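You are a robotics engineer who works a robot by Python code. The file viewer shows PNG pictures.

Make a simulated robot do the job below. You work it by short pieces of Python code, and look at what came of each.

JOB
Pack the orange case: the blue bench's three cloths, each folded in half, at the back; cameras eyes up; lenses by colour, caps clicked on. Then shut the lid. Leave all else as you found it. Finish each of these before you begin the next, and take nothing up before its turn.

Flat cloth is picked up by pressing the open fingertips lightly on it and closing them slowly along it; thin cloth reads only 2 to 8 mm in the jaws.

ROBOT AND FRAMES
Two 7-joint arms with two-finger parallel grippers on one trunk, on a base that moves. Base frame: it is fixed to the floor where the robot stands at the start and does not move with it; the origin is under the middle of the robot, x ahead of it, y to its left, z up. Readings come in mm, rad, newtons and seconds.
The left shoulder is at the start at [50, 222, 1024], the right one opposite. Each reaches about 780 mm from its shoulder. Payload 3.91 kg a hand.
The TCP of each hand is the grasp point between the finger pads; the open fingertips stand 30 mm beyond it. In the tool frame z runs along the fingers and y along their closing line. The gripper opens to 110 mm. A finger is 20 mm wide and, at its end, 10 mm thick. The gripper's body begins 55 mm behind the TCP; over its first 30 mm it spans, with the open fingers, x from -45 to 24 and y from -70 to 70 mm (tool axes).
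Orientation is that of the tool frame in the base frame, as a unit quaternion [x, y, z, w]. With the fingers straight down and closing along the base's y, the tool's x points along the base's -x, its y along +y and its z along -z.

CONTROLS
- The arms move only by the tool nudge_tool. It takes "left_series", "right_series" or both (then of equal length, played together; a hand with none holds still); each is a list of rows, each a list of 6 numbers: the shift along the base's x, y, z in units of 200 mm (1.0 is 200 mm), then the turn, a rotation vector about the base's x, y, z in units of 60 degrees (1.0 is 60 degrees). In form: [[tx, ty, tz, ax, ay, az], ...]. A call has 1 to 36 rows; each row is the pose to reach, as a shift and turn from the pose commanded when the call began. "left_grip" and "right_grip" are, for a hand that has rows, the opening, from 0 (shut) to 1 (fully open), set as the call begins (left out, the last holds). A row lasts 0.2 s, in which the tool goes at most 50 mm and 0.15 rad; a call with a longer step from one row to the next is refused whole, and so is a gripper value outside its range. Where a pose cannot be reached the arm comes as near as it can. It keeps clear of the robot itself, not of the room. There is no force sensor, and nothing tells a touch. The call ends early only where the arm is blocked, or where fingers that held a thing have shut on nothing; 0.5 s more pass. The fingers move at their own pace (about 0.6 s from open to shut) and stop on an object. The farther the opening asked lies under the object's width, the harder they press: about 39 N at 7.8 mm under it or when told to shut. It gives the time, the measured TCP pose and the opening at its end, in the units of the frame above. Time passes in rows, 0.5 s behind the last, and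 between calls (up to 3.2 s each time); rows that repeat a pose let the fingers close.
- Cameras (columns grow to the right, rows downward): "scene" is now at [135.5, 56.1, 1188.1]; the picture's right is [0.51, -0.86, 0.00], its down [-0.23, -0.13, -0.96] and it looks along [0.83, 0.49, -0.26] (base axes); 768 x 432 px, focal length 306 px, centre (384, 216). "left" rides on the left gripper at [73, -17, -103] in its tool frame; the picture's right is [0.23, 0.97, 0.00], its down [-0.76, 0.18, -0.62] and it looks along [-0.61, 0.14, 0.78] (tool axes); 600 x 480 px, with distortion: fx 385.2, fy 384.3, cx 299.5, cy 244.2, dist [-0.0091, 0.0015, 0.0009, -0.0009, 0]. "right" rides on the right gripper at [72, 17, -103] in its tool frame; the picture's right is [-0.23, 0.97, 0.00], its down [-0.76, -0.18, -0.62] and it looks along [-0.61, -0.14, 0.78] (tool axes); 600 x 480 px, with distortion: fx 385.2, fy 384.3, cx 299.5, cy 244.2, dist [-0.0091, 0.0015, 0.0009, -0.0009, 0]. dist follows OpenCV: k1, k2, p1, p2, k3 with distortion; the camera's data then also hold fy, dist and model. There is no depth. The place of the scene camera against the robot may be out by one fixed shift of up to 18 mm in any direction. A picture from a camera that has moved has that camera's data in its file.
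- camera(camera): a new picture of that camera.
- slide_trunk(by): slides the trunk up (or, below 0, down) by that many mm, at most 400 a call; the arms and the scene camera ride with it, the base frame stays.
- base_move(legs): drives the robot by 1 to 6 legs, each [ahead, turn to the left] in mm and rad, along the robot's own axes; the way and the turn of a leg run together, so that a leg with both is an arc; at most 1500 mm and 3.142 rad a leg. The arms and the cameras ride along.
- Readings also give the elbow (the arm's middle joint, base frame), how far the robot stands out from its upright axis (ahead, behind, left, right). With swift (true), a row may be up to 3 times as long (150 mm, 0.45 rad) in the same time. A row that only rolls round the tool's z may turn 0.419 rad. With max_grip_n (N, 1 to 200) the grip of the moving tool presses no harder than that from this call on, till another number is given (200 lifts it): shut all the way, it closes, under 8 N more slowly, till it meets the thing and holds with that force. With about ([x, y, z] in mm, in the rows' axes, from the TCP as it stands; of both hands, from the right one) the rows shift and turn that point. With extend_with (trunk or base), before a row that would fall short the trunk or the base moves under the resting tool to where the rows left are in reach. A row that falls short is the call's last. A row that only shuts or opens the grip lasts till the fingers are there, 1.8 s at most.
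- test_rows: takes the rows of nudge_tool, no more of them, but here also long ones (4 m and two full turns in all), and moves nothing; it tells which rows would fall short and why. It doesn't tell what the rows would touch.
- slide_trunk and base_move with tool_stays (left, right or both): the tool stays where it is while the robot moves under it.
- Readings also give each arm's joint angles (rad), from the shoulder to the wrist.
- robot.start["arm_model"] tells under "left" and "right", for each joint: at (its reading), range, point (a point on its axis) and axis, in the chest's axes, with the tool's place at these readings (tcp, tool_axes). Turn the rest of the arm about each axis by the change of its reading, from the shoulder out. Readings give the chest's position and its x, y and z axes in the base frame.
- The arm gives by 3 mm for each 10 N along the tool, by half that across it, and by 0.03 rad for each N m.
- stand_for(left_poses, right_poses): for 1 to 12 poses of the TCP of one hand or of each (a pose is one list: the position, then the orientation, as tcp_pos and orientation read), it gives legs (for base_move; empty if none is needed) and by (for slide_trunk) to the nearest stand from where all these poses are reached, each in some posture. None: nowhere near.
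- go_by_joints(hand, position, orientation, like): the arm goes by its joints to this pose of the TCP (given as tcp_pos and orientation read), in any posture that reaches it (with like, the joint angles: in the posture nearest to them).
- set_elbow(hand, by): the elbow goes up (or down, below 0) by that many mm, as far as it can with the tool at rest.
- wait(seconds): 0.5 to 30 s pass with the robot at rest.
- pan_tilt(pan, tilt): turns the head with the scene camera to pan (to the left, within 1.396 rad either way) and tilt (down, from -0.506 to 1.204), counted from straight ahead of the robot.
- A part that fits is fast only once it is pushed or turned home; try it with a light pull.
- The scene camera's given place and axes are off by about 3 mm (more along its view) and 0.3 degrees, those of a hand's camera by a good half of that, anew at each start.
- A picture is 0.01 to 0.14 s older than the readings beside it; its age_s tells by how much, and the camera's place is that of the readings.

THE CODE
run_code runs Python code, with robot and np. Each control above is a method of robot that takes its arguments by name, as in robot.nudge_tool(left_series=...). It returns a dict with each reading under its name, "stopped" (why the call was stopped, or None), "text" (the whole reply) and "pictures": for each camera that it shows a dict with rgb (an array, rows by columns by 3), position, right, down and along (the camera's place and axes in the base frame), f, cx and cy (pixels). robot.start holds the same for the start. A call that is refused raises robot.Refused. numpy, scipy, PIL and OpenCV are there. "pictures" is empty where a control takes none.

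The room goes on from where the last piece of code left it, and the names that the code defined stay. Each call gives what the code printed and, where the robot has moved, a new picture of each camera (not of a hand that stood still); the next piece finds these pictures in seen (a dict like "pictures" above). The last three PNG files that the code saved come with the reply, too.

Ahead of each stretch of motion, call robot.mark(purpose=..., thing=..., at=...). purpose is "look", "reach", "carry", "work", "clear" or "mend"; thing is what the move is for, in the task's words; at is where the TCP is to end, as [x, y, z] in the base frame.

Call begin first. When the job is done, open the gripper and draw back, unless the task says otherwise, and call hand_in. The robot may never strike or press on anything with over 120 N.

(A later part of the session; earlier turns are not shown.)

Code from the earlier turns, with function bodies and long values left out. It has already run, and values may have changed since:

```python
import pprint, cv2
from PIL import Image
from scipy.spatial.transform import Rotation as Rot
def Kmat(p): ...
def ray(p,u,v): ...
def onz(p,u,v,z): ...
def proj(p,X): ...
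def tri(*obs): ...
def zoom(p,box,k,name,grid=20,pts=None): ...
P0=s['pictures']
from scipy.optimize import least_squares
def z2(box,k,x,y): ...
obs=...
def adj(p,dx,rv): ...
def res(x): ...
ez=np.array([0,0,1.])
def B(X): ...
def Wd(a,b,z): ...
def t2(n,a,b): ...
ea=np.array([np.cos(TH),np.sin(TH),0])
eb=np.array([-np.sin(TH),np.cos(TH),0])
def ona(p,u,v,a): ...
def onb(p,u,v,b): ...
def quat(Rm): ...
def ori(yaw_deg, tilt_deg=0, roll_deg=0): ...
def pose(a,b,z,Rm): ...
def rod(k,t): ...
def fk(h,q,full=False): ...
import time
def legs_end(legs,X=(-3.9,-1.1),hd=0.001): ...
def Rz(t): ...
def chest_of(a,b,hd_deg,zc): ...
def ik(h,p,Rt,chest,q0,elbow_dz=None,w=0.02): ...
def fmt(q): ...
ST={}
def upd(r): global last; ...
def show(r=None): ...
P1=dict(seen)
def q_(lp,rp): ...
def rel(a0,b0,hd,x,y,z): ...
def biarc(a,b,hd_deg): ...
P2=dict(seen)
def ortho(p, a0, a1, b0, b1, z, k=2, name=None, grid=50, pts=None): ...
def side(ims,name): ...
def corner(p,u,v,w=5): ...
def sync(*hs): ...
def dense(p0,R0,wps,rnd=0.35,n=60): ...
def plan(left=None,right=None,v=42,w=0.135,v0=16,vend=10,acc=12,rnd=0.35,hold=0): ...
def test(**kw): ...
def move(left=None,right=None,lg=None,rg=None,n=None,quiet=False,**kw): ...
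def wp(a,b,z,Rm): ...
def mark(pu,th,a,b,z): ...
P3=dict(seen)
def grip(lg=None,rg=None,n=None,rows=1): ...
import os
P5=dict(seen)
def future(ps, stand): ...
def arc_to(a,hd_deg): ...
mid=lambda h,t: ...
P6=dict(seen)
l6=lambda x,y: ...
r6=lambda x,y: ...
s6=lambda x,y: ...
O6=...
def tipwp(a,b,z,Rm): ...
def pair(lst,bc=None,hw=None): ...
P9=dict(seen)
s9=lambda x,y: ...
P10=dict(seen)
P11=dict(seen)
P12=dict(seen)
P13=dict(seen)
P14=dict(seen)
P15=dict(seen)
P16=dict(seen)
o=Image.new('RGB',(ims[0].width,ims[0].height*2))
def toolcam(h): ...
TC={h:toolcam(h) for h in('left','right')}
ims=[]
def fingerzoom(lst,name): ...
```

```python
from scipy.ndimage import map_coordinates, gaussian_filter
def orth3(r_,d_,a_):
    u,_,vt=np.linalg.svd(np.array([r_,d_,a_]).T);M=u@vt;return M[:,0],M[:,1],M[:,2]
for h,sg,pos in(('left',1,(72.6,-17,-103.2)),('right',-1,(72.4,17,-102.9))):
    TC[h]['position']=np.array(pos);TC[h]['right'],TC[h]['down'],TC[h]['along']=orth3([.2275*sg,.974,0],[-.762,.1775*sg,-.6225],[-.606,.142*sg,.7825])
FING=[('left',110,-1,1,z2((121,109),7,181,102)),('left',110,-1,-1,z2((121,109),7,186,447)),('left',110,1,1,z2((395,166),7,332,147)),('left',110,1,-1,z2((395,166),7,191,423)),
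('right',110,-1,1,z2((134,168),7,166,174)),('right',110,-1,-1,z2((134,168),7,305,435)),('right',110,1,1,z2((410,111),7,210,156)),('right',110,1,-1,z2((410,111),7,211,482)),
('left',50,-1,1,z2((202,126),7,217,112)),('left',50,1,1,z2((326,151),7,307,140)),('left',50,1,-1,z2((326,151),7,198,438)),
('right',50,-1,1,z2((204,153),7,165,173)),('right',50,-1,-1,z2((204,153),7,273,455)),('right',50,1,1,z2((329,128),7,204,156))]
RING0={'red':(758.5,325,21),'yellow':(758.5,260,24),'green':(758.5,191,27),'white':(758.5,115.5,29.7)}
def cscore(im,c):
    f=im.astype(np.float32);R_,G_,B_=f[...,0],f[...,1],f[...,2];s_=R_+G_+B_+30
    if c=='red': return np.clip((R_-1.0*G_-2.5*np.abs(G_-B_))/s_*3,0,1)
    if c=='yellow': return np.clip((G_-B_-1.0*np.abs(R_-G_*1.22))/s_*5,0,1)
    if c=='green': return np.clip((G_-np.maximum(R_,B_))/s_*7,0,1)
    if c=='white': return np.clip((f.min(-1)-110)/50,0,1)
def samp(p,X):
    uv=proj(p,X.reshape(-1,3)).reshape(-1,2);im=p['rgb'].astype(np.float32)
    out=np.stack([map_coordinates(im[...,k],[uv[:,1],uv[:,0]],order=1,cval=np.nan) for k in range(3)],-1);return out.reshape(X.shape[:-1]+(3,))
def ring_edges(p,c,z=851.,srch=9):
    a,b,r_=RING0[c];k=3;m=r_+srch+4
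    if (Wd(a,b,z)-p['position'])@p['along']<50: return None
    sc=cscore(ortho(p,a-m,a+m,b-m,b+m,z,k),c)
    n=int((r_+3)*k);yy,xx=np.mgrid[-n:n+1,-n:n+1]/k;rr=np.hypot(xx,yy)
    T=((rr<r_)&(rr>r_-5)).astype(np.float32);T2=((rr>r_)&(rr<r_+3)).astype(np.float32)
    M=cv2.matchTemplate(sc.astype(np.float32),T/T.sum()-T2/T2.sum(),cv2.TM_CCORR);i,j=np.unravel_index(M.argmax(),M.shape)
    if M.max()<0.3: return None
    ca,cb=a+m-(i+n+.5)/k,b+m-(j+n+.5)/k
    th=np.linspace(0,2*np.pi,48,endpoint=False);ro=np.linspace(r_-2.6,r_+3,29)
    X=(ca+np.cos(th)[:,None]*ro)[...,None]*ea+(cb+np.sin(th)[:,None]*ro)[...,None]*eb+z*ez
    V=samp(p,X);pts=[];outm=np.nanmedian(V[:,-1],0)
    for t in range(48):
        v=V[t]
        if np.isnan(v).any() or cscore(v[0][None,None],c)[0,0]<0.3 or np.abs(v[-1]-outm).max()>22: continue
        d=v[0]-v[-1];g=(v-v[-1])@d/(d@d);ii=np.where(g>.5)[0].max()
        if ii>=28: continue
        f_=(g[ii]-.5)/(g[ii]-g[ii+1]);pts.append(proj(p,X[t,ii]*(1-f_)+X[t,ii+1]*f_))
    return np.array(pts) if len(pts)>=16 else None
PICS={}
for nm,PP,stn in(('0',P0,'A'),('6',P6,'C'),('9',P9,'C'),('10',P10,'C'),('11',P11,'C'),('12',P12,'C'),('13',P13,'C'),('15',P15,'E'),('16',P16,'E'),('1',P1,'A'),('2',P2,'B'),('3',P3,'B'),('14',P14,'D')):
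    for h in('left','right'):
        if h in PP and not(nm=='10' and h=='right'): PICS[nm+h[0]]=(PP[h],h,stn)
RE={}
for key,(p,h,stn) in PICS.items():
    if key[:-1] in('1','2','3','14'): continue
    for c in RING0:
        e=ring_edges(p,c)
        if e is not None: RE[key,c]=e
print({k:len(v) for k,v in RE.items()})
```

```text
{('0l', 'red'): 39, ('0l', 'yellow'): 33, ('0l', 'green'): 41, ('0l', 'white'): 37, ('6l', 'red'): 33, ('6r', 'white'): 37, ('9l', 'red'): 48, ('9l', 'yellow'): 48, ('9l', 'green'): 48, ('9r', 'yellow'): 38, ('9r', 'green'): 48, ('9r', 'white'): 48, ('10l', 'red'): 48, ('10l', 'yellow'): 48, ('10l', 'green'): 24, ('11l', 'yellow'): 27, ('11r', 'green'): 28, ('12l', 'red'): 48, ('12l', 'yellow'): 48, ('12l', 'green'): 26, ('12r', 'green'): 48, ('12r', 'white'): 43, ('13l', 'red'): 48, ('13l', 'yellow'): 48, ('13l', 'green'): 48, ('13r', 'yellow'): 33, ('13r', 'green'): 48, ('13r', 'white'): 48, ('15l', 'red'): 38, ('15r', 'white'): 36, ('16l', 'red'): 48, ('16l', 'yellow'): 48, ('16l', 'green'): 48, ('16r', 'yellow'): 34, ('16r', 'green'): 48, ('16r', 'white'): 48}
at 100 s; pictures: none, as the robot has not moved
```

```python
def camadj(p,d):
    # d: shift (right,down,along), turn about the same axes
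    M=np.array([p['right'],p['down'],p['along']]).T;u,_,vt=np.linalg.svd(M);M=u@vt
    q=dict(p);q['position']=np.array(p['position'])+M@d[:3];M=M@Rot.from_rotvec(d[3:6]).as_matrix()
    q['right'],q['down'],q['along']=M.T;return q
def odo(p,d):
    q=dict(p);Rm=Rz(d[2]);c=Wd(285,217,0);q['position']=c+Rm@(p['position']-c)+Wd(d[0],d[1],0)
    for a in('right','down','along'): q[a]=Rm@p[a]
    return q
def rays(p,uv):
    uv=np.atleast_2d(np.array(uv,float))
    if 'dist' in p: xy=cv2.undistortPoints(uv[:,None,:].copy(),Kmat(p),np.array(p['dist'],float))[:,0]
    else: xy=(uv-[p['cx'],p['cy']])/p['f']
    return np.c_[xy,np.ones(len(xy))]
def hitz(p,n,z):
    d=n@np.array([p['right'],p['down'],p['along']]);t=(z-p['position'][2])/d[:,2];return B(p['position']+d*t[:,None])[:,:2],t
PT={'yFR':{'0l':obs['yFR']['L'],'2l':(172.5,264),'2r':(410.8,55)},'yBR':{'0l':obs['yBR']['L'],'2l':(419,297),'2r':(87.1,148.8),'3r':(4.6,188.6)},'yBL':{'0l':obs['yBL']['L'],'2l':(556,36.5)},
'gFR':{'0l':obs['gFR']['L'],'0r':obs['gFR']['R'],'1l':z2((290,130),8,279,302),'1r':z2((230,190),8,508,395),'11r':(544.5,32)},
'pFL':{'0l':obs['pFL']['L'],'0r':obs['pFL']['R'],'1l':z2((290,130),8,404,518),'1r':z2((230,190),8,294,285)},
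'gBL':{'0l':obs['gBL']['L'],'11l':(524,131),'2r':(58,116)},'gBR':{'0l':obs['gBR']['L'],'11r':(72.5,132)},'pBL':{'0r':obs['pBL']['R'],'14l':(504,108),'11r':(34,82)},'pFR':{'0r':obs['pFR']['R'],'14r':(519,27)},'pBR':{'0r':obs['pBR']['R'],'14r':(90,120)}}
# bench front edge, from the ortho pictures (a as read there at z 823 / 822)
EDGE={}
for key,a_,bs,z in(('2l',409,(400,570),823),('2r',414,(370,580),823),('11l',408.5,(180,330),822),('11r',416.5,(110,250),822),('14l',408,(-120,50),822),('14r',417.3,(-170,-10),822)):
    p=PICS[key][0];ro=np.linspace(a_-4,a_+4,33);pts=[]
    for b in np.linspace(*bs,8):
        X=ro[:,None]*ea+b*eb+z*ez;v=samp(p,X)
        if np.isnan(v).any(): continue
        g=v[:,2]-v[:,0]
        if g[-1]-g[0]<25: continue
        g=(g-g[0])/(g[-1]-g[0]);ii=np.where(g<.5)[0].max();f_=(.5-g[ii])/(g[ii+1]-g[ii]);pts.append(proj(p,X[ii]*(1-f_)+X[ii+1]*f_))
    EDGE[key]=np.array(pts)
class Par:
    def __init__(s): s.x=[];s.sg=[];s.ix={}
    def add(s,n,v,sg):
        v=np.atleast_1d(np.array(v,float));s.ix[n]=slice(len(s.x),len(s.x)+len(v));s.x+=list(v);s.sg+=list(np.broadcast_to(sg,v.shape))
def bundle():
    Pm=Par()
    for h in('left','right'): Pm.add(h,np.zeros(6),[2,2,5,.004,.004,.004]);Pm.add('tm'+h,np.zeros(3),.3)
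    Pm.add('fing',[10,.7,30],[.5,.5,.5]);Pm.add('zf',851,5);Pm.add('zt',822,.7);Pm.add('edge',[412,0],[10,.01])
    for c in RING0: Pm.add(c,RING0[c],10)
    for st in 'ABCD': Pm.add('odo'+st,np.zeros(3),[5,5,.006] if st=='A' else [2,2,.003])
    for key in PICS: Pm.add('n'+key,np.zeros(6),[.5,.5,.5,.0015,.0015,.0015])
    for k,o in PT.items():
        key,uv=list(o.items())[-1];Pm.add(k,B(onz(PICS[key][0],*uv,822))[:2],50)
    NR={k:rays(PICS[k[0]][0],v) for k,v in RE.items()};NE={k:rays(PICS[k][0],v) for k,v in EDGE.items() if len(v)}
    NP={(k,key):rays(PICS[key][0],uv) for k,o in PT.items() for key,uv in o.items()}
    x0=np.array(Pm.x);sg=np.array(Pm.sg)
    def f(y):
        x=x0+y*sg;g=lambda n:x[Pm.ix[n]];r=[y]
        cams={}
        for key,(p,h,stn) in PICS.items():
            q=camadj(p,g(h)+g('n'+key));cams[key]=odo(q,g('odo'+stn)) if stn in 'ABCD' else q
        for (key,c),n in NR.items():
            X,t=hitz(cams[key],n,g('zf')[0]);r.append((np.hypot(*(X-g(c)[:2]).T)-g(c)[2])/t*385/.8)
        for key,n in NE.items():
            X,t=hitz(cams[key],n,g('zt')[0]-1);r.append((X[:,0]-g('edge')[0]-g('edge')[1]*(X[:,1]-217))/t*385/1.5)
        for (k,key),n in NP.items():
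            X,t=hitz(cams[key],n,g('zt')[0]);r.append(((X-g(k))/t[:,None]*385/.8).ravel())
        hx,dy,zt=g('fing')
        for h,w,sy,sx,uv in FING:
            r.append((proj(camadj(TC[h],g(h)+np.r_[g('tm'+h),0,0,0]),[sx*hx,sy*(w/2+dy),zt])-uv)/.6)
        return np.concatenate(r)
    s_=least_squares(f,np.zeros(len(x0)),loss='soft_l1',f_scale=2,max_nfev=25)
    x=x0+s_.x*sg;sd=np.sqrt(np.diag(np.linalg.inv(s_.jac.T@s_.jac)))*sg
    return {n:x[i] for n,i in Pm.ix.items()},{n:sd[i] for n,i in Pm.ix.items()},s_
t0=time.time();BA,SD,s_=bundle();print(time.time()-t0,s_.cost,len(s_.fun))
with np.printoptions(precision=4):
    for n_ in BA:
        if not n_.startswith('n'): print(n_,BA[n_],SD[n_])
print(s_.fun[-28:])
```

```text
8.469064950942993 45.32632689408079 1861
left [0.5114 0.9911 2.9084 0.0025 0.0036 0.0021] [0.3814 0.4462 0.5409 0.0013 0.0013 0.0011]
tmleft [-0.1215 -0.1062 -0.0885] [0.2601 0.2744 0.279 ]
right [ 0.881  -0.9151 -4.4272 -0.0008  0.0022 -0.0011] [0.4128 0.4505 0.5552 0.0014 0.0014 0.0012]
tmright [-0.1323 -0.0368  0.0795] [0.2634 0.2692 0.2799]
fing [ 9.8045  0.9567 29.7688] [0.0782 0.1456 0.4435]
zf [848.6429] [0.5715]
zt [821.7683] [0.531]
edge [411.3837  -0.0024] [0.6908 0.002 ]
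red [757.8625 323.3875  21.1048] [0.4468 0.4057 0.0411]
yellow [758.0195 259.5252  24.0975] [0.4344 0.3915 0.0432]
green [758.2401 189.702   27.055 ] [0.4358 0.3922 0.0457]
white [758.5194 113.6548  30.0434] [0.4501 0.4043 0.0541]
odoA [ 1.3695  0.581  -0.0012] [0.8654 0.9826 0.002 ]
odoB [ 0.5916 -0.0515 -0.0002] [0.849  0.99   0.0021]
odoC [ 0.0242 -0.042   0.0002] [0.377  0.6192 0.0011]
odoD [ 0.5685  0.7252 -0.0009] [0.9228 1.0533 0.0022]
yFR [424.907 372.958] [0.8201 0.8536]
yBR [676.6699 366.3037] [0.7981 0.7562]
yBL [680.6649 615.2354] [1.0615 0.9949]
gFR [425.4719  94.9169] [0.7291 0.7306]
pFL [430.2944  66.4502] [0.8321 0.8259]
gBL [680.694  337.6183] [0.6852 0.6007]
gBR [676.7397  88.5529] [0.7237 0.6233]
pBL [680.4647  59.845 ] [0.7099 0.6134]
pFR [ 425.7647 -183.0941] [1.1053 1.0857]
pBR [ 678.2407 -189.5195] [1.1917 1.0943]
[ 0.  -0.1 -0.3 -0.2  0.7 -0.  -0.7  0.5 -0.3 -0.1  0.2  0.6 -0.5  0.1 -0.2 -0.7  0.  -0.3  0.4  0.4 -0.6 -0.5 -0.   0.3  0.3 -0.5  0.3  0.1]
at 100 s; pictures: none, as the robot has not moved
```

```python
ZF=848.5;ZT=821.
def cal(p,h): return camadj(p,BA[h])
def calk(key):
    p,h,stn=PICS[key];q=camadj(p,BA[h]+BA['n'+key]);return odo(q,BA['odo'+stn]) if stn in 'ABCD' else q
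TCc={h:camadj(TC[h],BA[h]+np.r_[BA['tm'+h],0,0,0]) for h in TC}
for c in RING0: RING0[c]=tuple(BA[c])
def edge_line(p,P_,Q_,nrm,half=2.5,n=10,ch=None):
    # mean offset (mm along nrm) of the strongest edge near the segment P-Q
    ro=np.linspace(-half,half,41);ts=np.linspace(.15,.85,n)
    X=(P_[None,None]+ts[:,None,None]*(Q_-P_)[None,None])+ro[None,:,None]*nrm
    V=np.nanmean(samp(p,X),0);g=np.linalg.norm(np.gradient(gaussian_filter(V,(1.5,0)),axis=0),axis=1);i=g.argmax()
    w=np.clip(g-.6*g.max(),0,None);w[np.abs(np.arange(41)-i)>8]=0
    return round(float((ro*w).sum()/w.sum()),2),round(float(g.max()),1)
SL={1:(822,306),2:(822,217.5),3:(822.5,128.5)}
for key,sl in(('16l',1),('13l',1),('10l',1),('9l',1),('12l',1),('12l',2),('12r',2),('12r',3),('16r',3),('13r',3),('9r',3)):
    p=calk(key);a,b=SL[sl];o=[]
    for sa in(-1,1): o.append(edge_line(p,Wd(a+15.5*sa,b-21.5,ZF),Wd(a+15.5*sa,b+21.5,ZF),ea))
    for sb in(-1,1): o.append(edge_line(p,Wd(a-15.5,b+21.5*sb,ZF),Wd(a+15.5,b+21.5*sb,ZF),eb))
    print(key,sl,'a',round(a-15.5+o[0][0],1),round(a+15.5+o[1][0],1),'b',round(b-21.5+o[2][0],1),round(b+21.5+o[3][0],1),[v[1] for v in o])
ims=[ortho(calk(c),710,870,60,375,ZF,3,'img',grid=20) for c in('16l','16r')]
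o=Image.new('RGB',(ims[0].width,ims[0].height*2));o.paste(ims[0],(0,0));o.paste(ims[1],(0,ims[0].height));o.save('d.png')
```

```text
16l 1 a 807.8 839.5 b 284.0 327.6 [5.0, 4.7, 2.4, 8.6]
13l 1 a 807.8 839.5 b 283.9 327.6 [4.8, 4.8, 2.6, 8.8]
10l 1 a 807.9 839.6 b 284.0 327.6 [6.9, 5.1, 3.2, 9.9]
9l 1 a 807.9 839.6 b 283.9 327.6 [5.1, 4.4, 2.4, 8.3]
12l 1 a 807.7 839.3 b 283.9 327.4 [2.2, 3.4, 2.6, 7.7]
12l 2 a 807.8 839.2 b 194.3 237.8 [1.6, 3.1, 2.0, 3.5]
12r 2 a 808.0 839.5 b 194.0 237.6 [5.8, 4.2, 4.2, 7.0]
12r 3 a 808.4 839.9 b 104.9 147.9 [4.5, 4.6, 0.9, 10.8]
16r 3 a 808.5 840.1 b 104.8 147.9 [12.2, 5.3, 0.9, 10.2]
13r 3 a 808.4 840.2 b 104.8 147.9 [11.3, 4.8, 1.0, 9.5]
9r 3 a 808.5 840.2 b 104.8 147.9 [10.5, 5.6, 0.9, 8.4]
at 100 s; pictures: d.png
```

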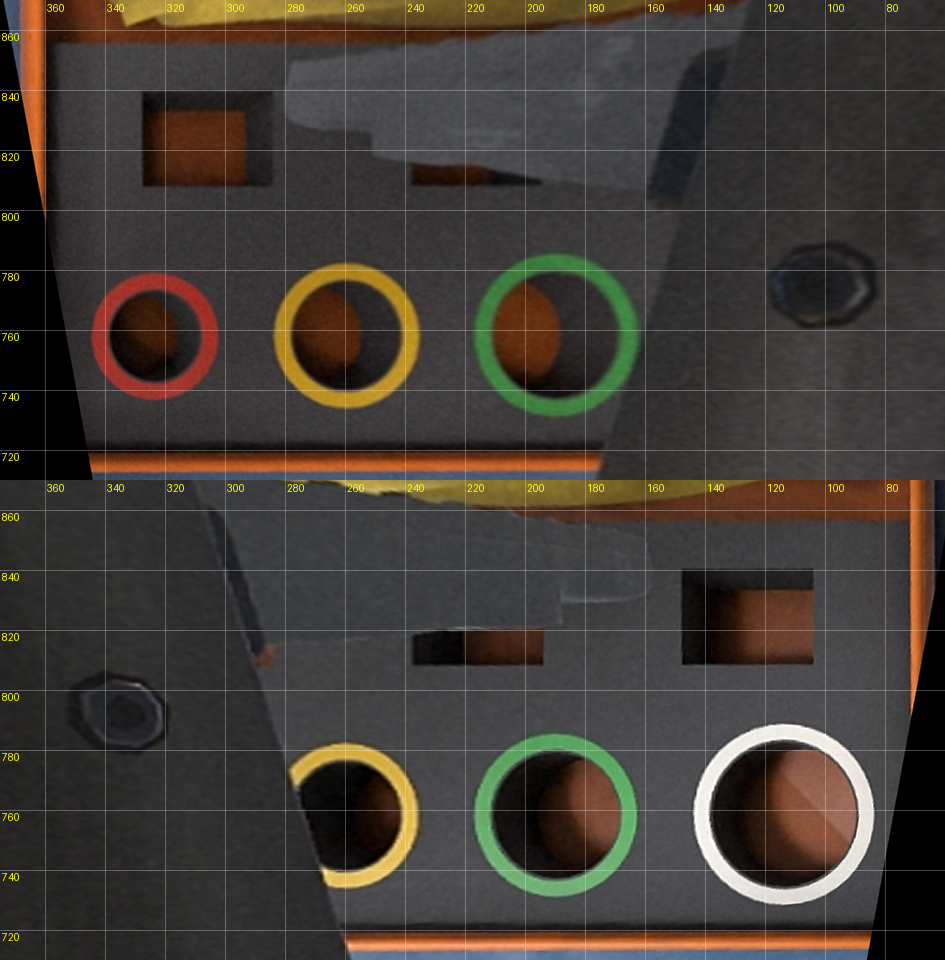

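```python
SL={1:(823.7,305.8),2:(823.9,216.0),3:(824.3,126.3)};CYAW=0.18
LM=[]
for k,(a,b,c) in O6.items():
    if b:
        X,e=tri((calk('6l'),*a),(calk('6r'),*b));print(k,B(X),e);LM.append((P6['scene'],X,c,1.5))
s16=lambda x,y:z2((240,130),4,x,y)
for sl,cs in((1,[(365,336),(452,335),(452,380),(358,381)]),(2,[(547,334),(635,334),(636,379),(547,380)]),(3,[(727,332),(814,332),(824,378),(732,378)])):
    a,b=SL[sl]
    for (da,db),uv in zip(((1,1),(1,-1),(-1,-1),(-1,1)),cs): LM.append((P16['scene'],Wd(a+15.8*da,b+21.8*db,ZF),s16(*uv),.7))
for c,uv in(('red',(353.5,465)),('yellow',(496,464)),('green',(651.5,463)),('white',(820,461.5))): LM.append((P16['scene'],Wd(*BA[c][:2],ZF),np.array(s16(*uv))-[0,.35],.5))
for k,uv in(('gBL',(308,646)),('gBR',(902,648)),('pBL',(967,641))): LM.append((P6['scene'],Wd(*BA[k],821.8),s6(*uv),.7))
LM.append((P6['scene'],Wd(*BA['pBR'],821.8),(632.5,291.3),1.))
f=lambda d:np.concatenate([(proj(camadj(p,d),X)-uv)/sg for p,X,uv,sg in LM]+[d/[12,12,12,.006,.006,.006]])
s_=least_squares(f,np.zeros(6),x_scale=[1,1,1,.001,.001,.001],loss='soft_l1');BA['scene']=s_.x;print(s_.x*[1,1,1,1e3,1e3,1e3],s_.fun)
zoom(P5['right'],(0,110,150,260),6,'t1.png',grid=10);zoom(P5['left'],(370,250,590,350),6,'t2.png',grid=10)
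zoom(P14['left'],(440,170,590,340),6,'t3.png',grid=10);zoom(P14['right'],(30,230,160,350),6,'t4.png',grid=10)
side([Image.open('t1.png'),Image.open('t2.png')],'a.png');side([Image.open('t3.png'),Image.open('t4.png')],'b.png')
for i in range(1,5): os.remove('t%d.png'%i)
```

```text
BLtop [1023.7  364.3  858.1] [1.4, 1.4]
BRtop [1025.2   69.1  857.9] [0.9, 0.9]
h1 [1025.4  331.6  861.9] [0.2, 0.2]
h2 [1025.5  280.7  861.6] [0.5, 0.5]
h3 [1027.6  152.4  860.8] [0.1, 0.1]
h4 [1024.7  101.2  862.4] [0.2, 0.2]
lidBL [1029.9  363.7  864.5] [0.5, 0.5]
lidBR [1028.5   69.2  866.9] [0.5, 0.5]
[-7.5 12.1  4.5 -1.2 -2.9  0.9] [ 0.3  0.4 -0.2  0.   0.1  0.2  0.1  0.2 -0.  -0.1  0.3  0.1  0.4  0.4 -0.2 -0.3  0.  -0.5  0.4 -0.3 -1.1  0.4 -0.2  0.3 -0.1 -0.2 -0.1 -0.4  0.4  0.3 -0.4
  0.1  0.3 -0.1  0.6 -0.3  0.4  0.1  0.6  0.3 -0.1  0.2 -0.1  0.2 -0.   0.   0.4  0.1 -0.8 -0.7 -0.3  0.5  0.3  0.  -1.8 -1.1 -0.6  1.   0.4 -0.2 -0.5  0.1]
at 100 s; pictures: b.png
```

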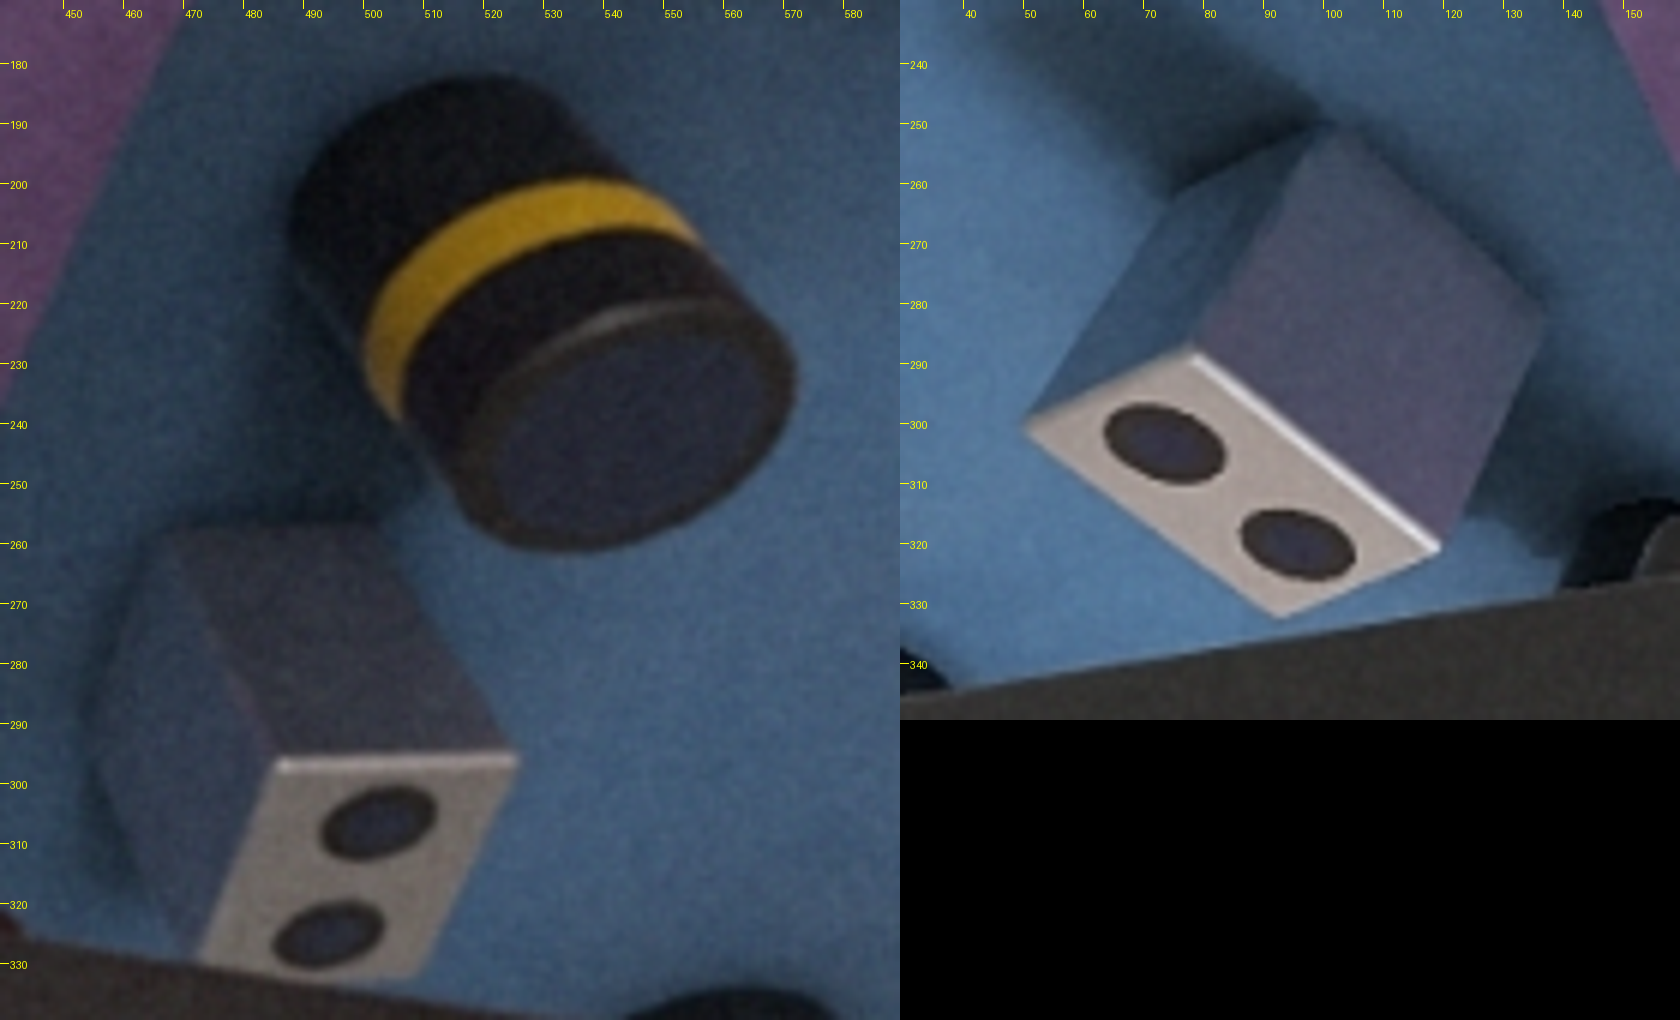

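```python
S16=cal(P16['scene'],'scene');l14=lambda x,y:z2((440,170),6,x,y);r14=lambda x,y:z2((30,230),6,x-900,y)
c14l,c14r=calk('14l'),calk('14r')
e1=tri((c14l,*l14(378,823)),(c14r,*r14(1298,544)),(S16,*s16(1240,482)));e2=tri((c14l,*l14(328,935)),(c14r,*r14(1164,443)),(S16,*s16(1283,471)))
print(B(e1[0]),e1[1],B(e2[0]),e2[1]);c=B((e1[0]+e2[0])/2);d=B(e1[0]-e2[0]);print('cam3',c,np.degrees(np.arctan2(-d[0],d[1])))
zt=c[2]-.3
cs=[B(onz(c14r,*r14(*uv),zt)) for uv in((1020,428),(1193,345),(1443,548),(1281,619))];print(cs,[np.linalg.norm(cs[i]-cs[i-1]).round(1) for i in range(4)])
p5r=odo(cal(P5['right'],'right'),BA['odoB']);p5l=odo(cal(P5['left'],'left'),BA['odoB'])
side([ortho(q,670,820,380,470,zt,5,'img',grid=20) for q in(p5r,calk('2r'),calk('0l'),S16)],'a.png')
side([ortho(q,700,760,-105,-35,zt,7,'img',grid=10) for q in(c14l,c14r,S16)],'b.png')
```

```text
[733.5 -60.3 863.5] [0.8, 0.4, 0.8] [739.  -80.7 863.5] [0.8, 0.4, 0.7]
cam3 [736.2 -70.5 863.5] 15.126058805288977
[array([755.2, -86.7, 863.2]), array([726.8, -94.4, 863.2]), array([716.9, -54.9, 863.2]), array([744.5, -47. , 863.2])] [np.float64(41.1), np.float64(29.4), np.float64(40.7), np.float64(28.8)]
at 100 s; pictures: a.png, b.png
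```

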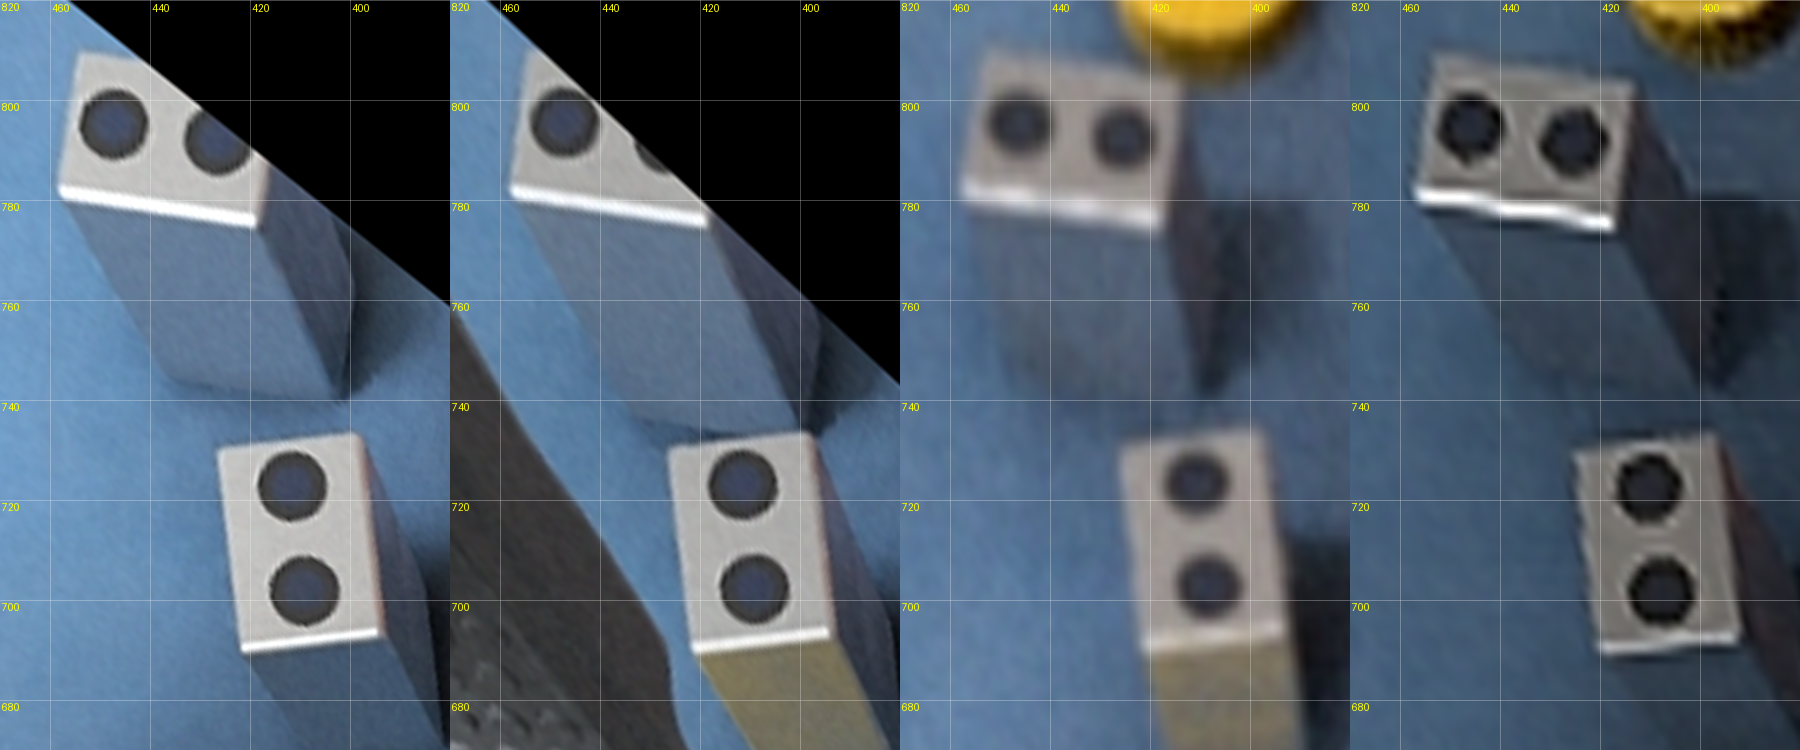

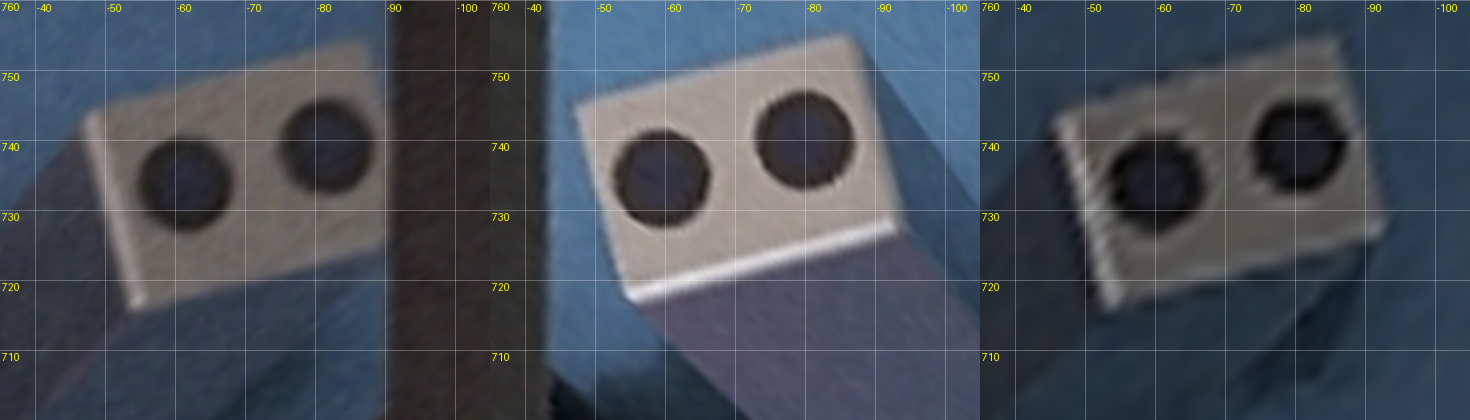

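```python
CAM={1:(712.0,410.2,6.8),2:(793.3,436.9,-8.7),3:(736.2,-70.5,15.1)}
mark("reach","cameras",793,437,915)
sync()
oL=ori(-90-8.7);oR=ori(90+15.1)
kw=dict(left=[wp(795,425,955,oL),wp(793.3,436.9,912,oL)],right=[wp(745,-50,960,oR),wp(736.2,-70.5,912,oR)],v=40,vend=8,acc=9)
rr=test(**kw)
if 'every row is in reach' in rr['text']: move(lg=46,rg=46,**kw)
```

```text
8 rows: every row is in reach
t 102.0 stopped None {"left joints allow a turn about the tool's z of": [1.92, -4.014], "right joints allow a turn about the tool's z of": [4.189, -1.745]}
  left [792.7 436.3 911.7] z-axis [   0.6    0.6 -100. ] y-axis [ 98.9 -14.9   0.5] w 46.3 [ 1.32  0.71 -1.46  1.46  1.38 -1.50 -0.97]
  right [735.6 -70.6 911.1] z-axis [  -0.3    0.3 -100. ] y-axis [-96.4 -26.4   0.2] w 45.9 [ 1.27  0.98 -1.43  1.70  1.40 -1.48 -1.13]
  base [279.7 216.7] -0.32 chest [ 284.6  216.5 1182. ] out [570.0, 290.0, 470.0, 520.0] head [-0.002, 0.799]
  err left [-0.6 -0.6 -0.3] [ 6.1 -5.5  2.5] rows 8
  err right [-0.6 -0.1 -0.9] [2.8 2.9 3.8] rows 8
at 102 s; pictures: scene, right, left
```

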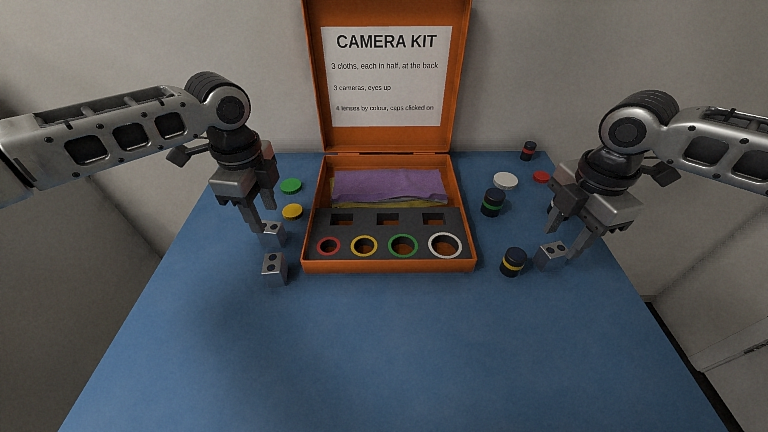

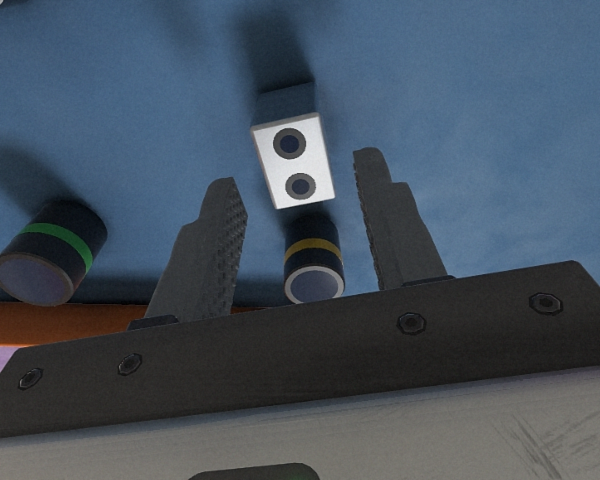

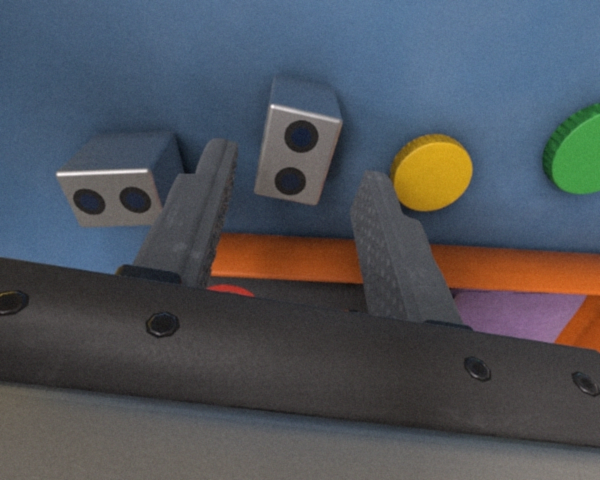

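```python
P17=dict(seen);T17={h:dict(ST[h]) for h in('left','right')}
def circ_px(p,uv,rpx,sign=1):
    # edge pixels of a dark (sign 1) blob round uv, by rays
    g=p['rgb'].astype(np.float32).mean(-1);c=np.array(uv,float)
    for it in range(2):
        th=np.linspace(0,2*np.pi,40,endpoint=False);ro=np.arange(rpx*.6,rpx*1.45,.25);pts=[]
        for t in th:
            v=map_coordinates(g,[c[1]+ro*np.sin(t),c[0]+ro*np.cos(t)],order=1);d=sign*np.gradient(gaussian_filter(v,2));i=d.argmax()
            w=np.clip(d-.5*d.max(),0,None);w[np.abs(np.arange(len(d))-i)>8]=0;r_=(ro*w).sum()/w.sum();pts.append(c+r_*np.array([np.cos(t),np.sin(t)]))
        pts=np.array(pts);c=pts.mean(0)
    return pts
def fitcirc(X):
    s_=least_squares(lambda v:np.hypot(*(X-v[:2]).T)-v[2],np.r_[X.mean(0),X.std(0).sum()*.7],loss='cauchy',f_scale=.15);return s_.x
def eyes(p,uvs,z,rpx=14):
    out=[]
    for uv in uvs:
        X,_=hitz(p,rays(p,circ_px(p,uv,rpx)),z);out.append(fitcirc(X))
    out=np.array(out);d=out[0,:2]-out[1,:2]
    return out[:,:2].mean(0),np.degrees(np.arctan2(d[1],d[0])),np.linalg.norm(d),out[:,2]
l17,r17=cal(P17['left'],'left'),cal(P17['right'],'right')
with np.printoptions(precision=2):
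  for z in(863,863.5,864):
    print(z,'cam2',*eyes(l17,[(301,136),(290,181)],z,15),'cam1',*eyes(l17,[(136,200),(89,202)],z,14),'cam3',*eyes(r17,[(300,186),(289,144)],z,15))
side([ortho(l17,670,830,380,470,863.3,5,'img',grid=20),ortho(r17,700,780,-110,20,863.3,7,'img',grid=10)],'a.png')
```

```text
863 cam2 [792.67 434.72] 81.37445431750088 21.168977382418827 [6.95 6.94] cam1 [710.96 408.2 ] 6.709906409484353 21.1610221511598 [6.96 6.97] cam3 [736.11 -70.45] 104.98457497939275 21.16597004793171 [7.03 7.02]
863.5 cam2 [792.65 434.96] 81.37443818584079 21.098850243741012 [6.93 6.92] cam1 [711.21 408.53] 6.709908875798411 21.090921833380854 [6.94 6.95] cam3 [736.11 -70.7 ] 104.9845671777115 21.09687353098922 [7. 7.]
864 cam2 [792.64 435.2 ] 81.37442210051023 21.02872310499169 [6.91 6.9 ] cam1 [711.46 408.85] 6.709911480044434 21.020821546385697 [6.92 6.93] cam3 [736.12 -70.96] 104.9845593391251 21.02777707719065 [6.98 6.97]
at 102 s; pictures: a.png
```

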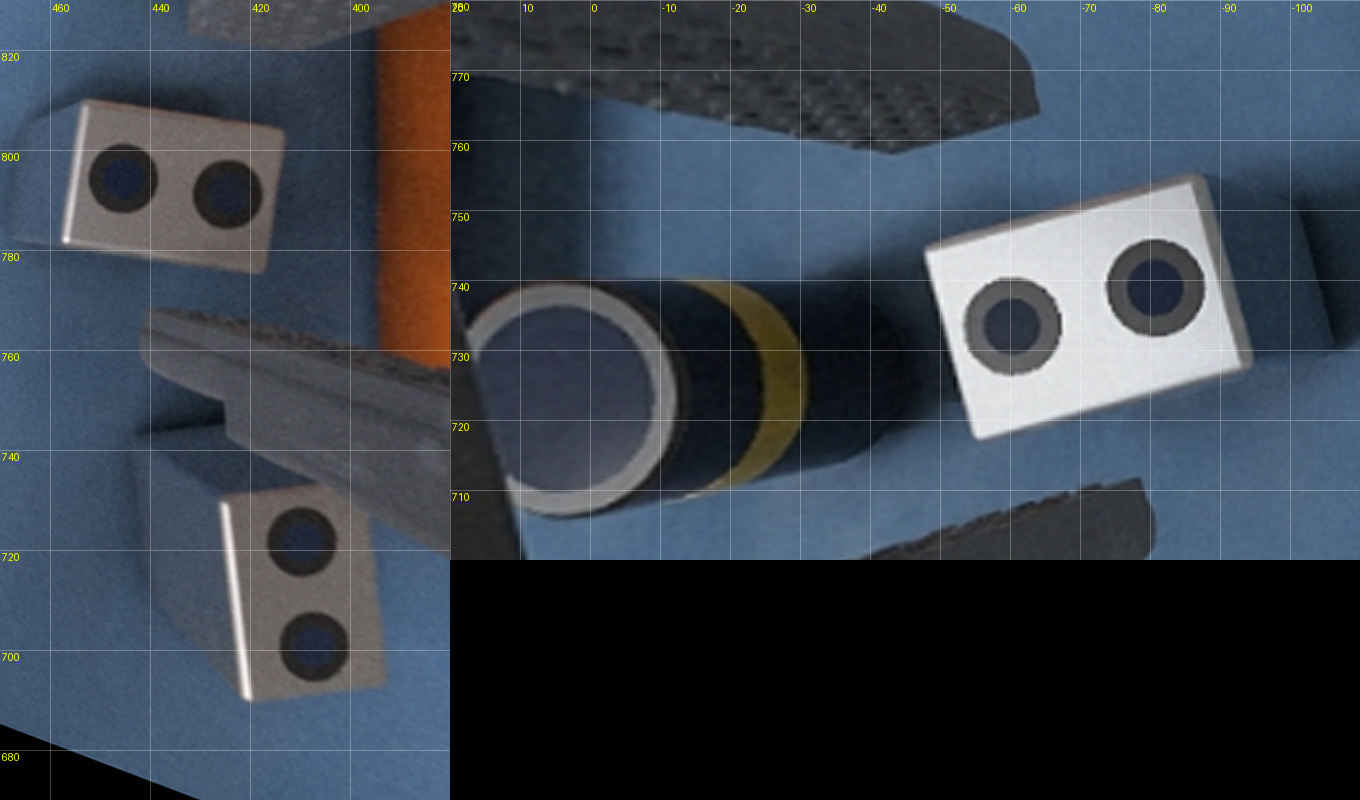

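```python
sync()
oL=ori(-90-8.6);oR=ori(90+15.0)
mark("reach","cameras",792.6,435.3,879.5)
move(left=[wp(792.65,435.3,879.5,oL)],right=[wp(736.1,-70.9,879.5,oR)],v=16,v0=10,vend=6,acc=5)
grip(0,0,n=20)
```

```text
t 103.0 stopped None {"left joints allow a turn about the tool's z of": [1.92, -4.014], "right joints allow a turn about the tool's z of": [4.189, -1.745]}
  left [792.4 435.  878.9] z-axis [  -0.7   -0.4 -100. ] y-axis [ 98.9 -14.9  -0.6] w 46.3 [ 1.28  0.69 -1.50  1.41  1.38 -1.42 -0.99]
  right [736.6 -70.6 879.1] z-axis [  -0.3    0.3 -100. ] y-axis [-96.4 -26.4   0.2] w 45.9 [ 1.21  0.96 -1.46  1.66  1.35 -1.41 -1.14]
  base [279.7 216.7] -0.32 chest [ 284.5  216.6 1183.3] out [570.0, 290.0, 460.0, 520.0] head [-0.002, 0.799]
  err left [-0.3 -0.3 -0.6] [-4.5  6.6  0.8] rows 3
  err right [ 0.5  0.3 -0.4] [2.8 2.9 5.6] rows 3
t 104.3 stopped None {"left joints allow a turn about the tool's z of": [1.92, -4.014], "right joints allow a turn about the tool's z of": [4.189, -1.745]}
  left [793.1 435.6 879.7] z-axis [  -0.4   -0.5 -100. ] y-axis [ 98.9 -14.9  -0.3] w 29.4 [ 1.28  0.69 -1.50  1.41  1.38 -1.42 -0.99]
  right [736.4 -70.7 879.7] z-axis [  -0.3    0.3 -100. ] y-axis [-96.6 -25.7   0.2] w 29.3 [ 1.21  0.96 -1.46  1.66  1.35 -1.41 -1.13]
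  base [279.7 216.7] -0.32 chest [ 284.6  216.5 1183.2] out [570.0, 290.0, 460.0, 520.0] head [-0.002, 0.799]
  err left [0.4 0.3 0.2]
  err right [0.3 0.2 0.2]
at 104 s; pictures: scene, right, left
```

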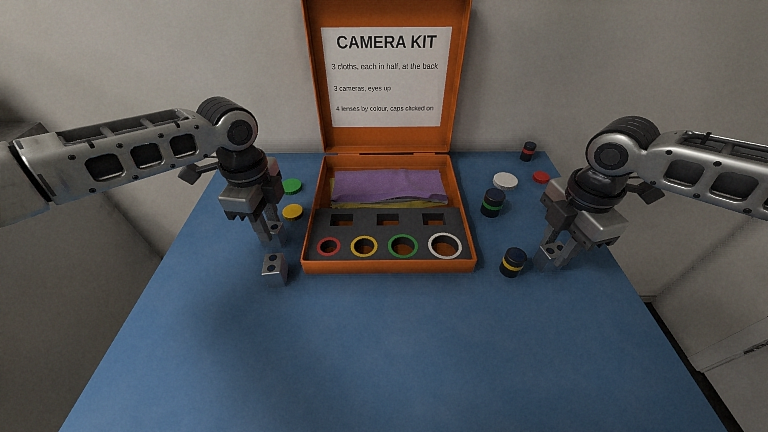

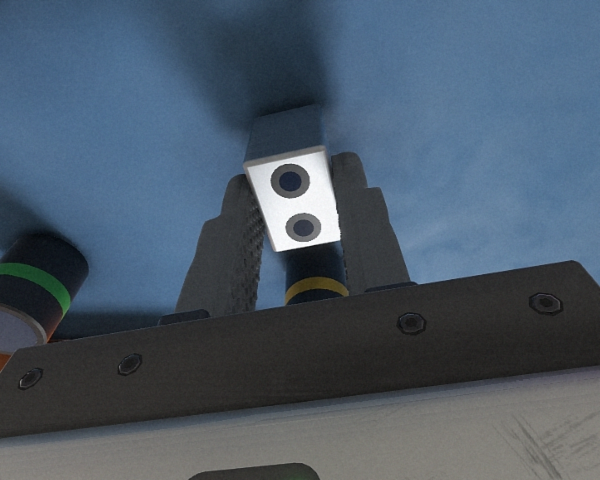

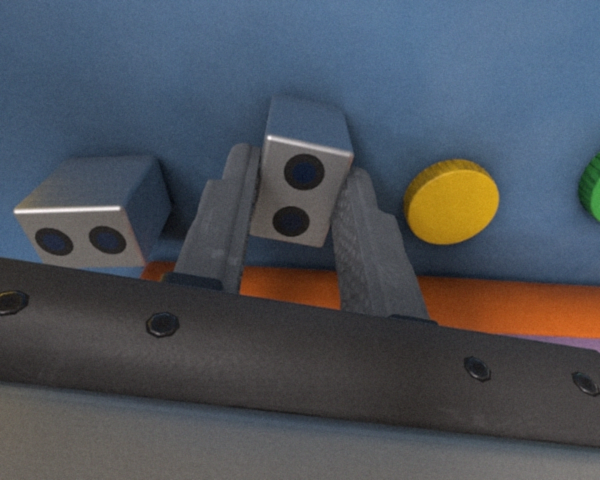

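```python
P18=dict(seen);T18={h:dict(ST[h]) for h in('left','right')}
with np.printoptions(precision=2):
    eL=eyes(cal(P18['left'],'left'),[(303,172),(290,220)],864.1,18);eR=eyes(cal(P18['right'],'right'),[(303,227),(289,180)],864.1,17);print(eL,eR)
    print('cam1',eyes(cal(P18['left'],'left'),[(107,240),(54,242)],864.1,17))
    dL=eL[0]-B(ST['left']['p'])[:2];dR=eR[0]-B(ST['right']['p'])[:2];print(dL,dR)
oL=ori(-90+CYAW);oR=ori(90+CYAW)
aL=np.array(SL[1])-dL;aR=np.array(SL[3])-dR
kw=dict(left=[wp(793,435,935,ori(-98)),wp(*aL,940,oL),wp(*aL,910.5,oL)],right=[wp(737,-70,945,ori(104)),wp(*aR,945,oR),wp(*aR,910.5,oR)],v=36,v0=10,vend=5,acc=7)
rr=test(**kw)
mark("carry","cameras",*aL,910.5)
if 'every row is in reach' in rr['text']: move(**kw)
```

```text
(array([793.44, 434.88]), np.float64(81.5564231557581), np.float64(21.046818138883957), array([6.94, 6.92])) (array([736.  , -70.93]), np.float64(105.06996615398936), np.float64(21.057371616820983), array([7., 7.]))
cam1 (array([711.22, 408.73]), np.float64(6.762201317545193), np.float64(21.0703961403771), array([6.95, 6.96]))
[ 0.34 -0.71] [-0.45 -0.26]
12 rows: every row is in reach
t 107.1 stopped None {"left joints allow a turn about the tool's z of": [2.269, -3.84], "right joints allow a turn about the tool's z of": [3.84, -2.269]}
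  left [824.  306.6 910.6] z-axis [  -0.3    0.  -100. ] y-axis [100.   -0.   -0.3] w 29.3 [ 1.36  0.31 -1.48  1.15  1.38 -1.51 -0.73]
  right [824.6 126.6 910.4] z-axis [   0.1   -0.2 -100. ] y-axis [-100.    -0.7   -0.1] w 29.3 [ 1.34  0.29 -1.45  1.14  1.34 -1.52 -0.74]
  base [279.7 216.7] -0.32 chest [ 284.7  216.6 1182.4] out [600.0, 290.0, 360.0, 360.0] head [-0.002, 0.799]
  err left [0.7 0.1 0.1] [ 0.3  2.8 -3.4] rows 12
  err right [-0.1  0.  -0.1] [-1.6 -1.2  3.8] rows 12
at 107 s; pictures: scene, right, left
```

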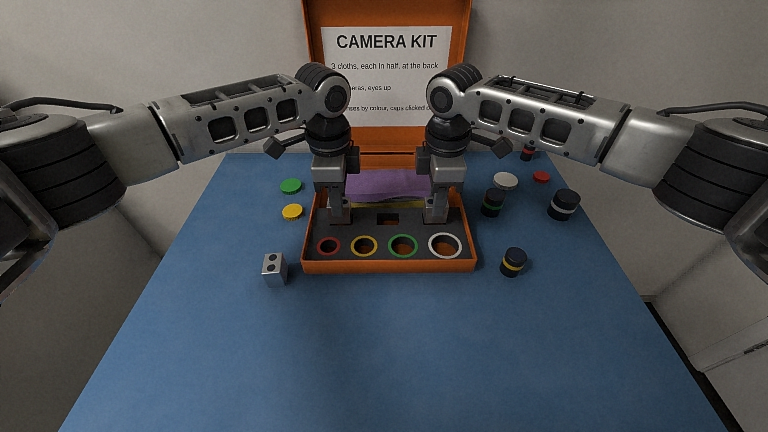

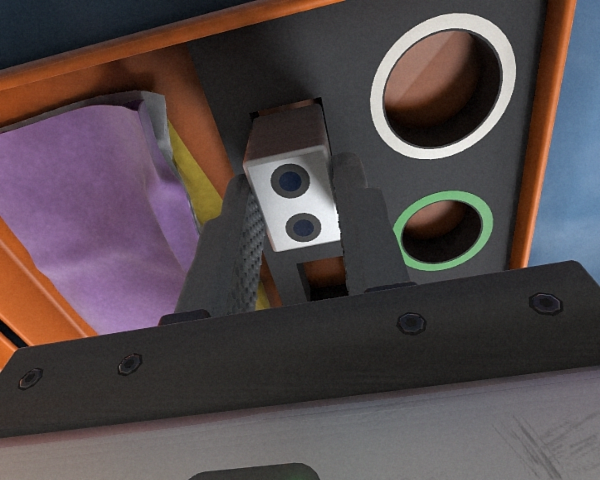

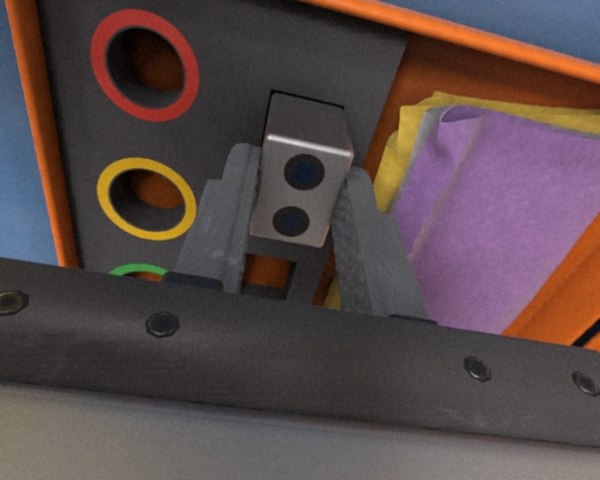

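```python
P19=dict(seen)
def bright(p,g=0.6):
    q=dict(p);q['rgb']=(255*(p['rgb']/255.)**g).astype(np.uint8);return q
l19,r19=cal(P19['left'],'left'),cal(P19['right'],'right')
zb=910.5-58.6
def rect(a,b,ha,hb): return [(a+i*ha,b+j*hb) for i in(-1,1) for j in(-1,1)]
ims=[ortho(bright(l19),800,848,310,335,ZF,14,'img',grid=5,pts=rect(*SL[1],15.8,21.8)),ortho(bright(l19),800,848,310,335,zb,14,'img',grid=5,pts=rect(*SL[1],15,21)),
     ortho(bright(r19),800,848,97,122,ZF,14,'img',grid=5,pts=rect(*SL[3],15.8,21.8)),ortho(bright(r19),800,848,97,122,zb,14,'img',grid=5,pts=rect(*SL[3],15,21))]
side(ims,'a.png')
with np.printoptions(precision=2):
    print(eyes(l19,[(303,172),(290,220)],zb+43.1,18),eyes(r19,[(303,227),(289,180)],zb+43.1,17))
    for p,cs in((l19,('red','yellow')),(r19,('white','green'))):
        for c in cs:
            e=ring_edges(p,c,ZF,4);print(c,fitcirc(hitz(p,rays(p,e),BA['zf'][0])[0])-BA[c])
```

```text
(array([824.36, 305.96]), np.float64(90.07833022710162), np.float64(20.98691390635685), array([6.93, 6.91])) (array([824.2 , 126.12]), np.float64(90.63478859714252), np.float64(20.955548125033154), array([6.98, 6.98]))
red [ 0.13 -0.47 -0.04]
yellow [ 0.1 -0.5 -0. ]
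white [ 0.35 -0.01 -0.  ]
green [ 0.36  0.01 -0.02]
at 107 s; pictures: a.png
```

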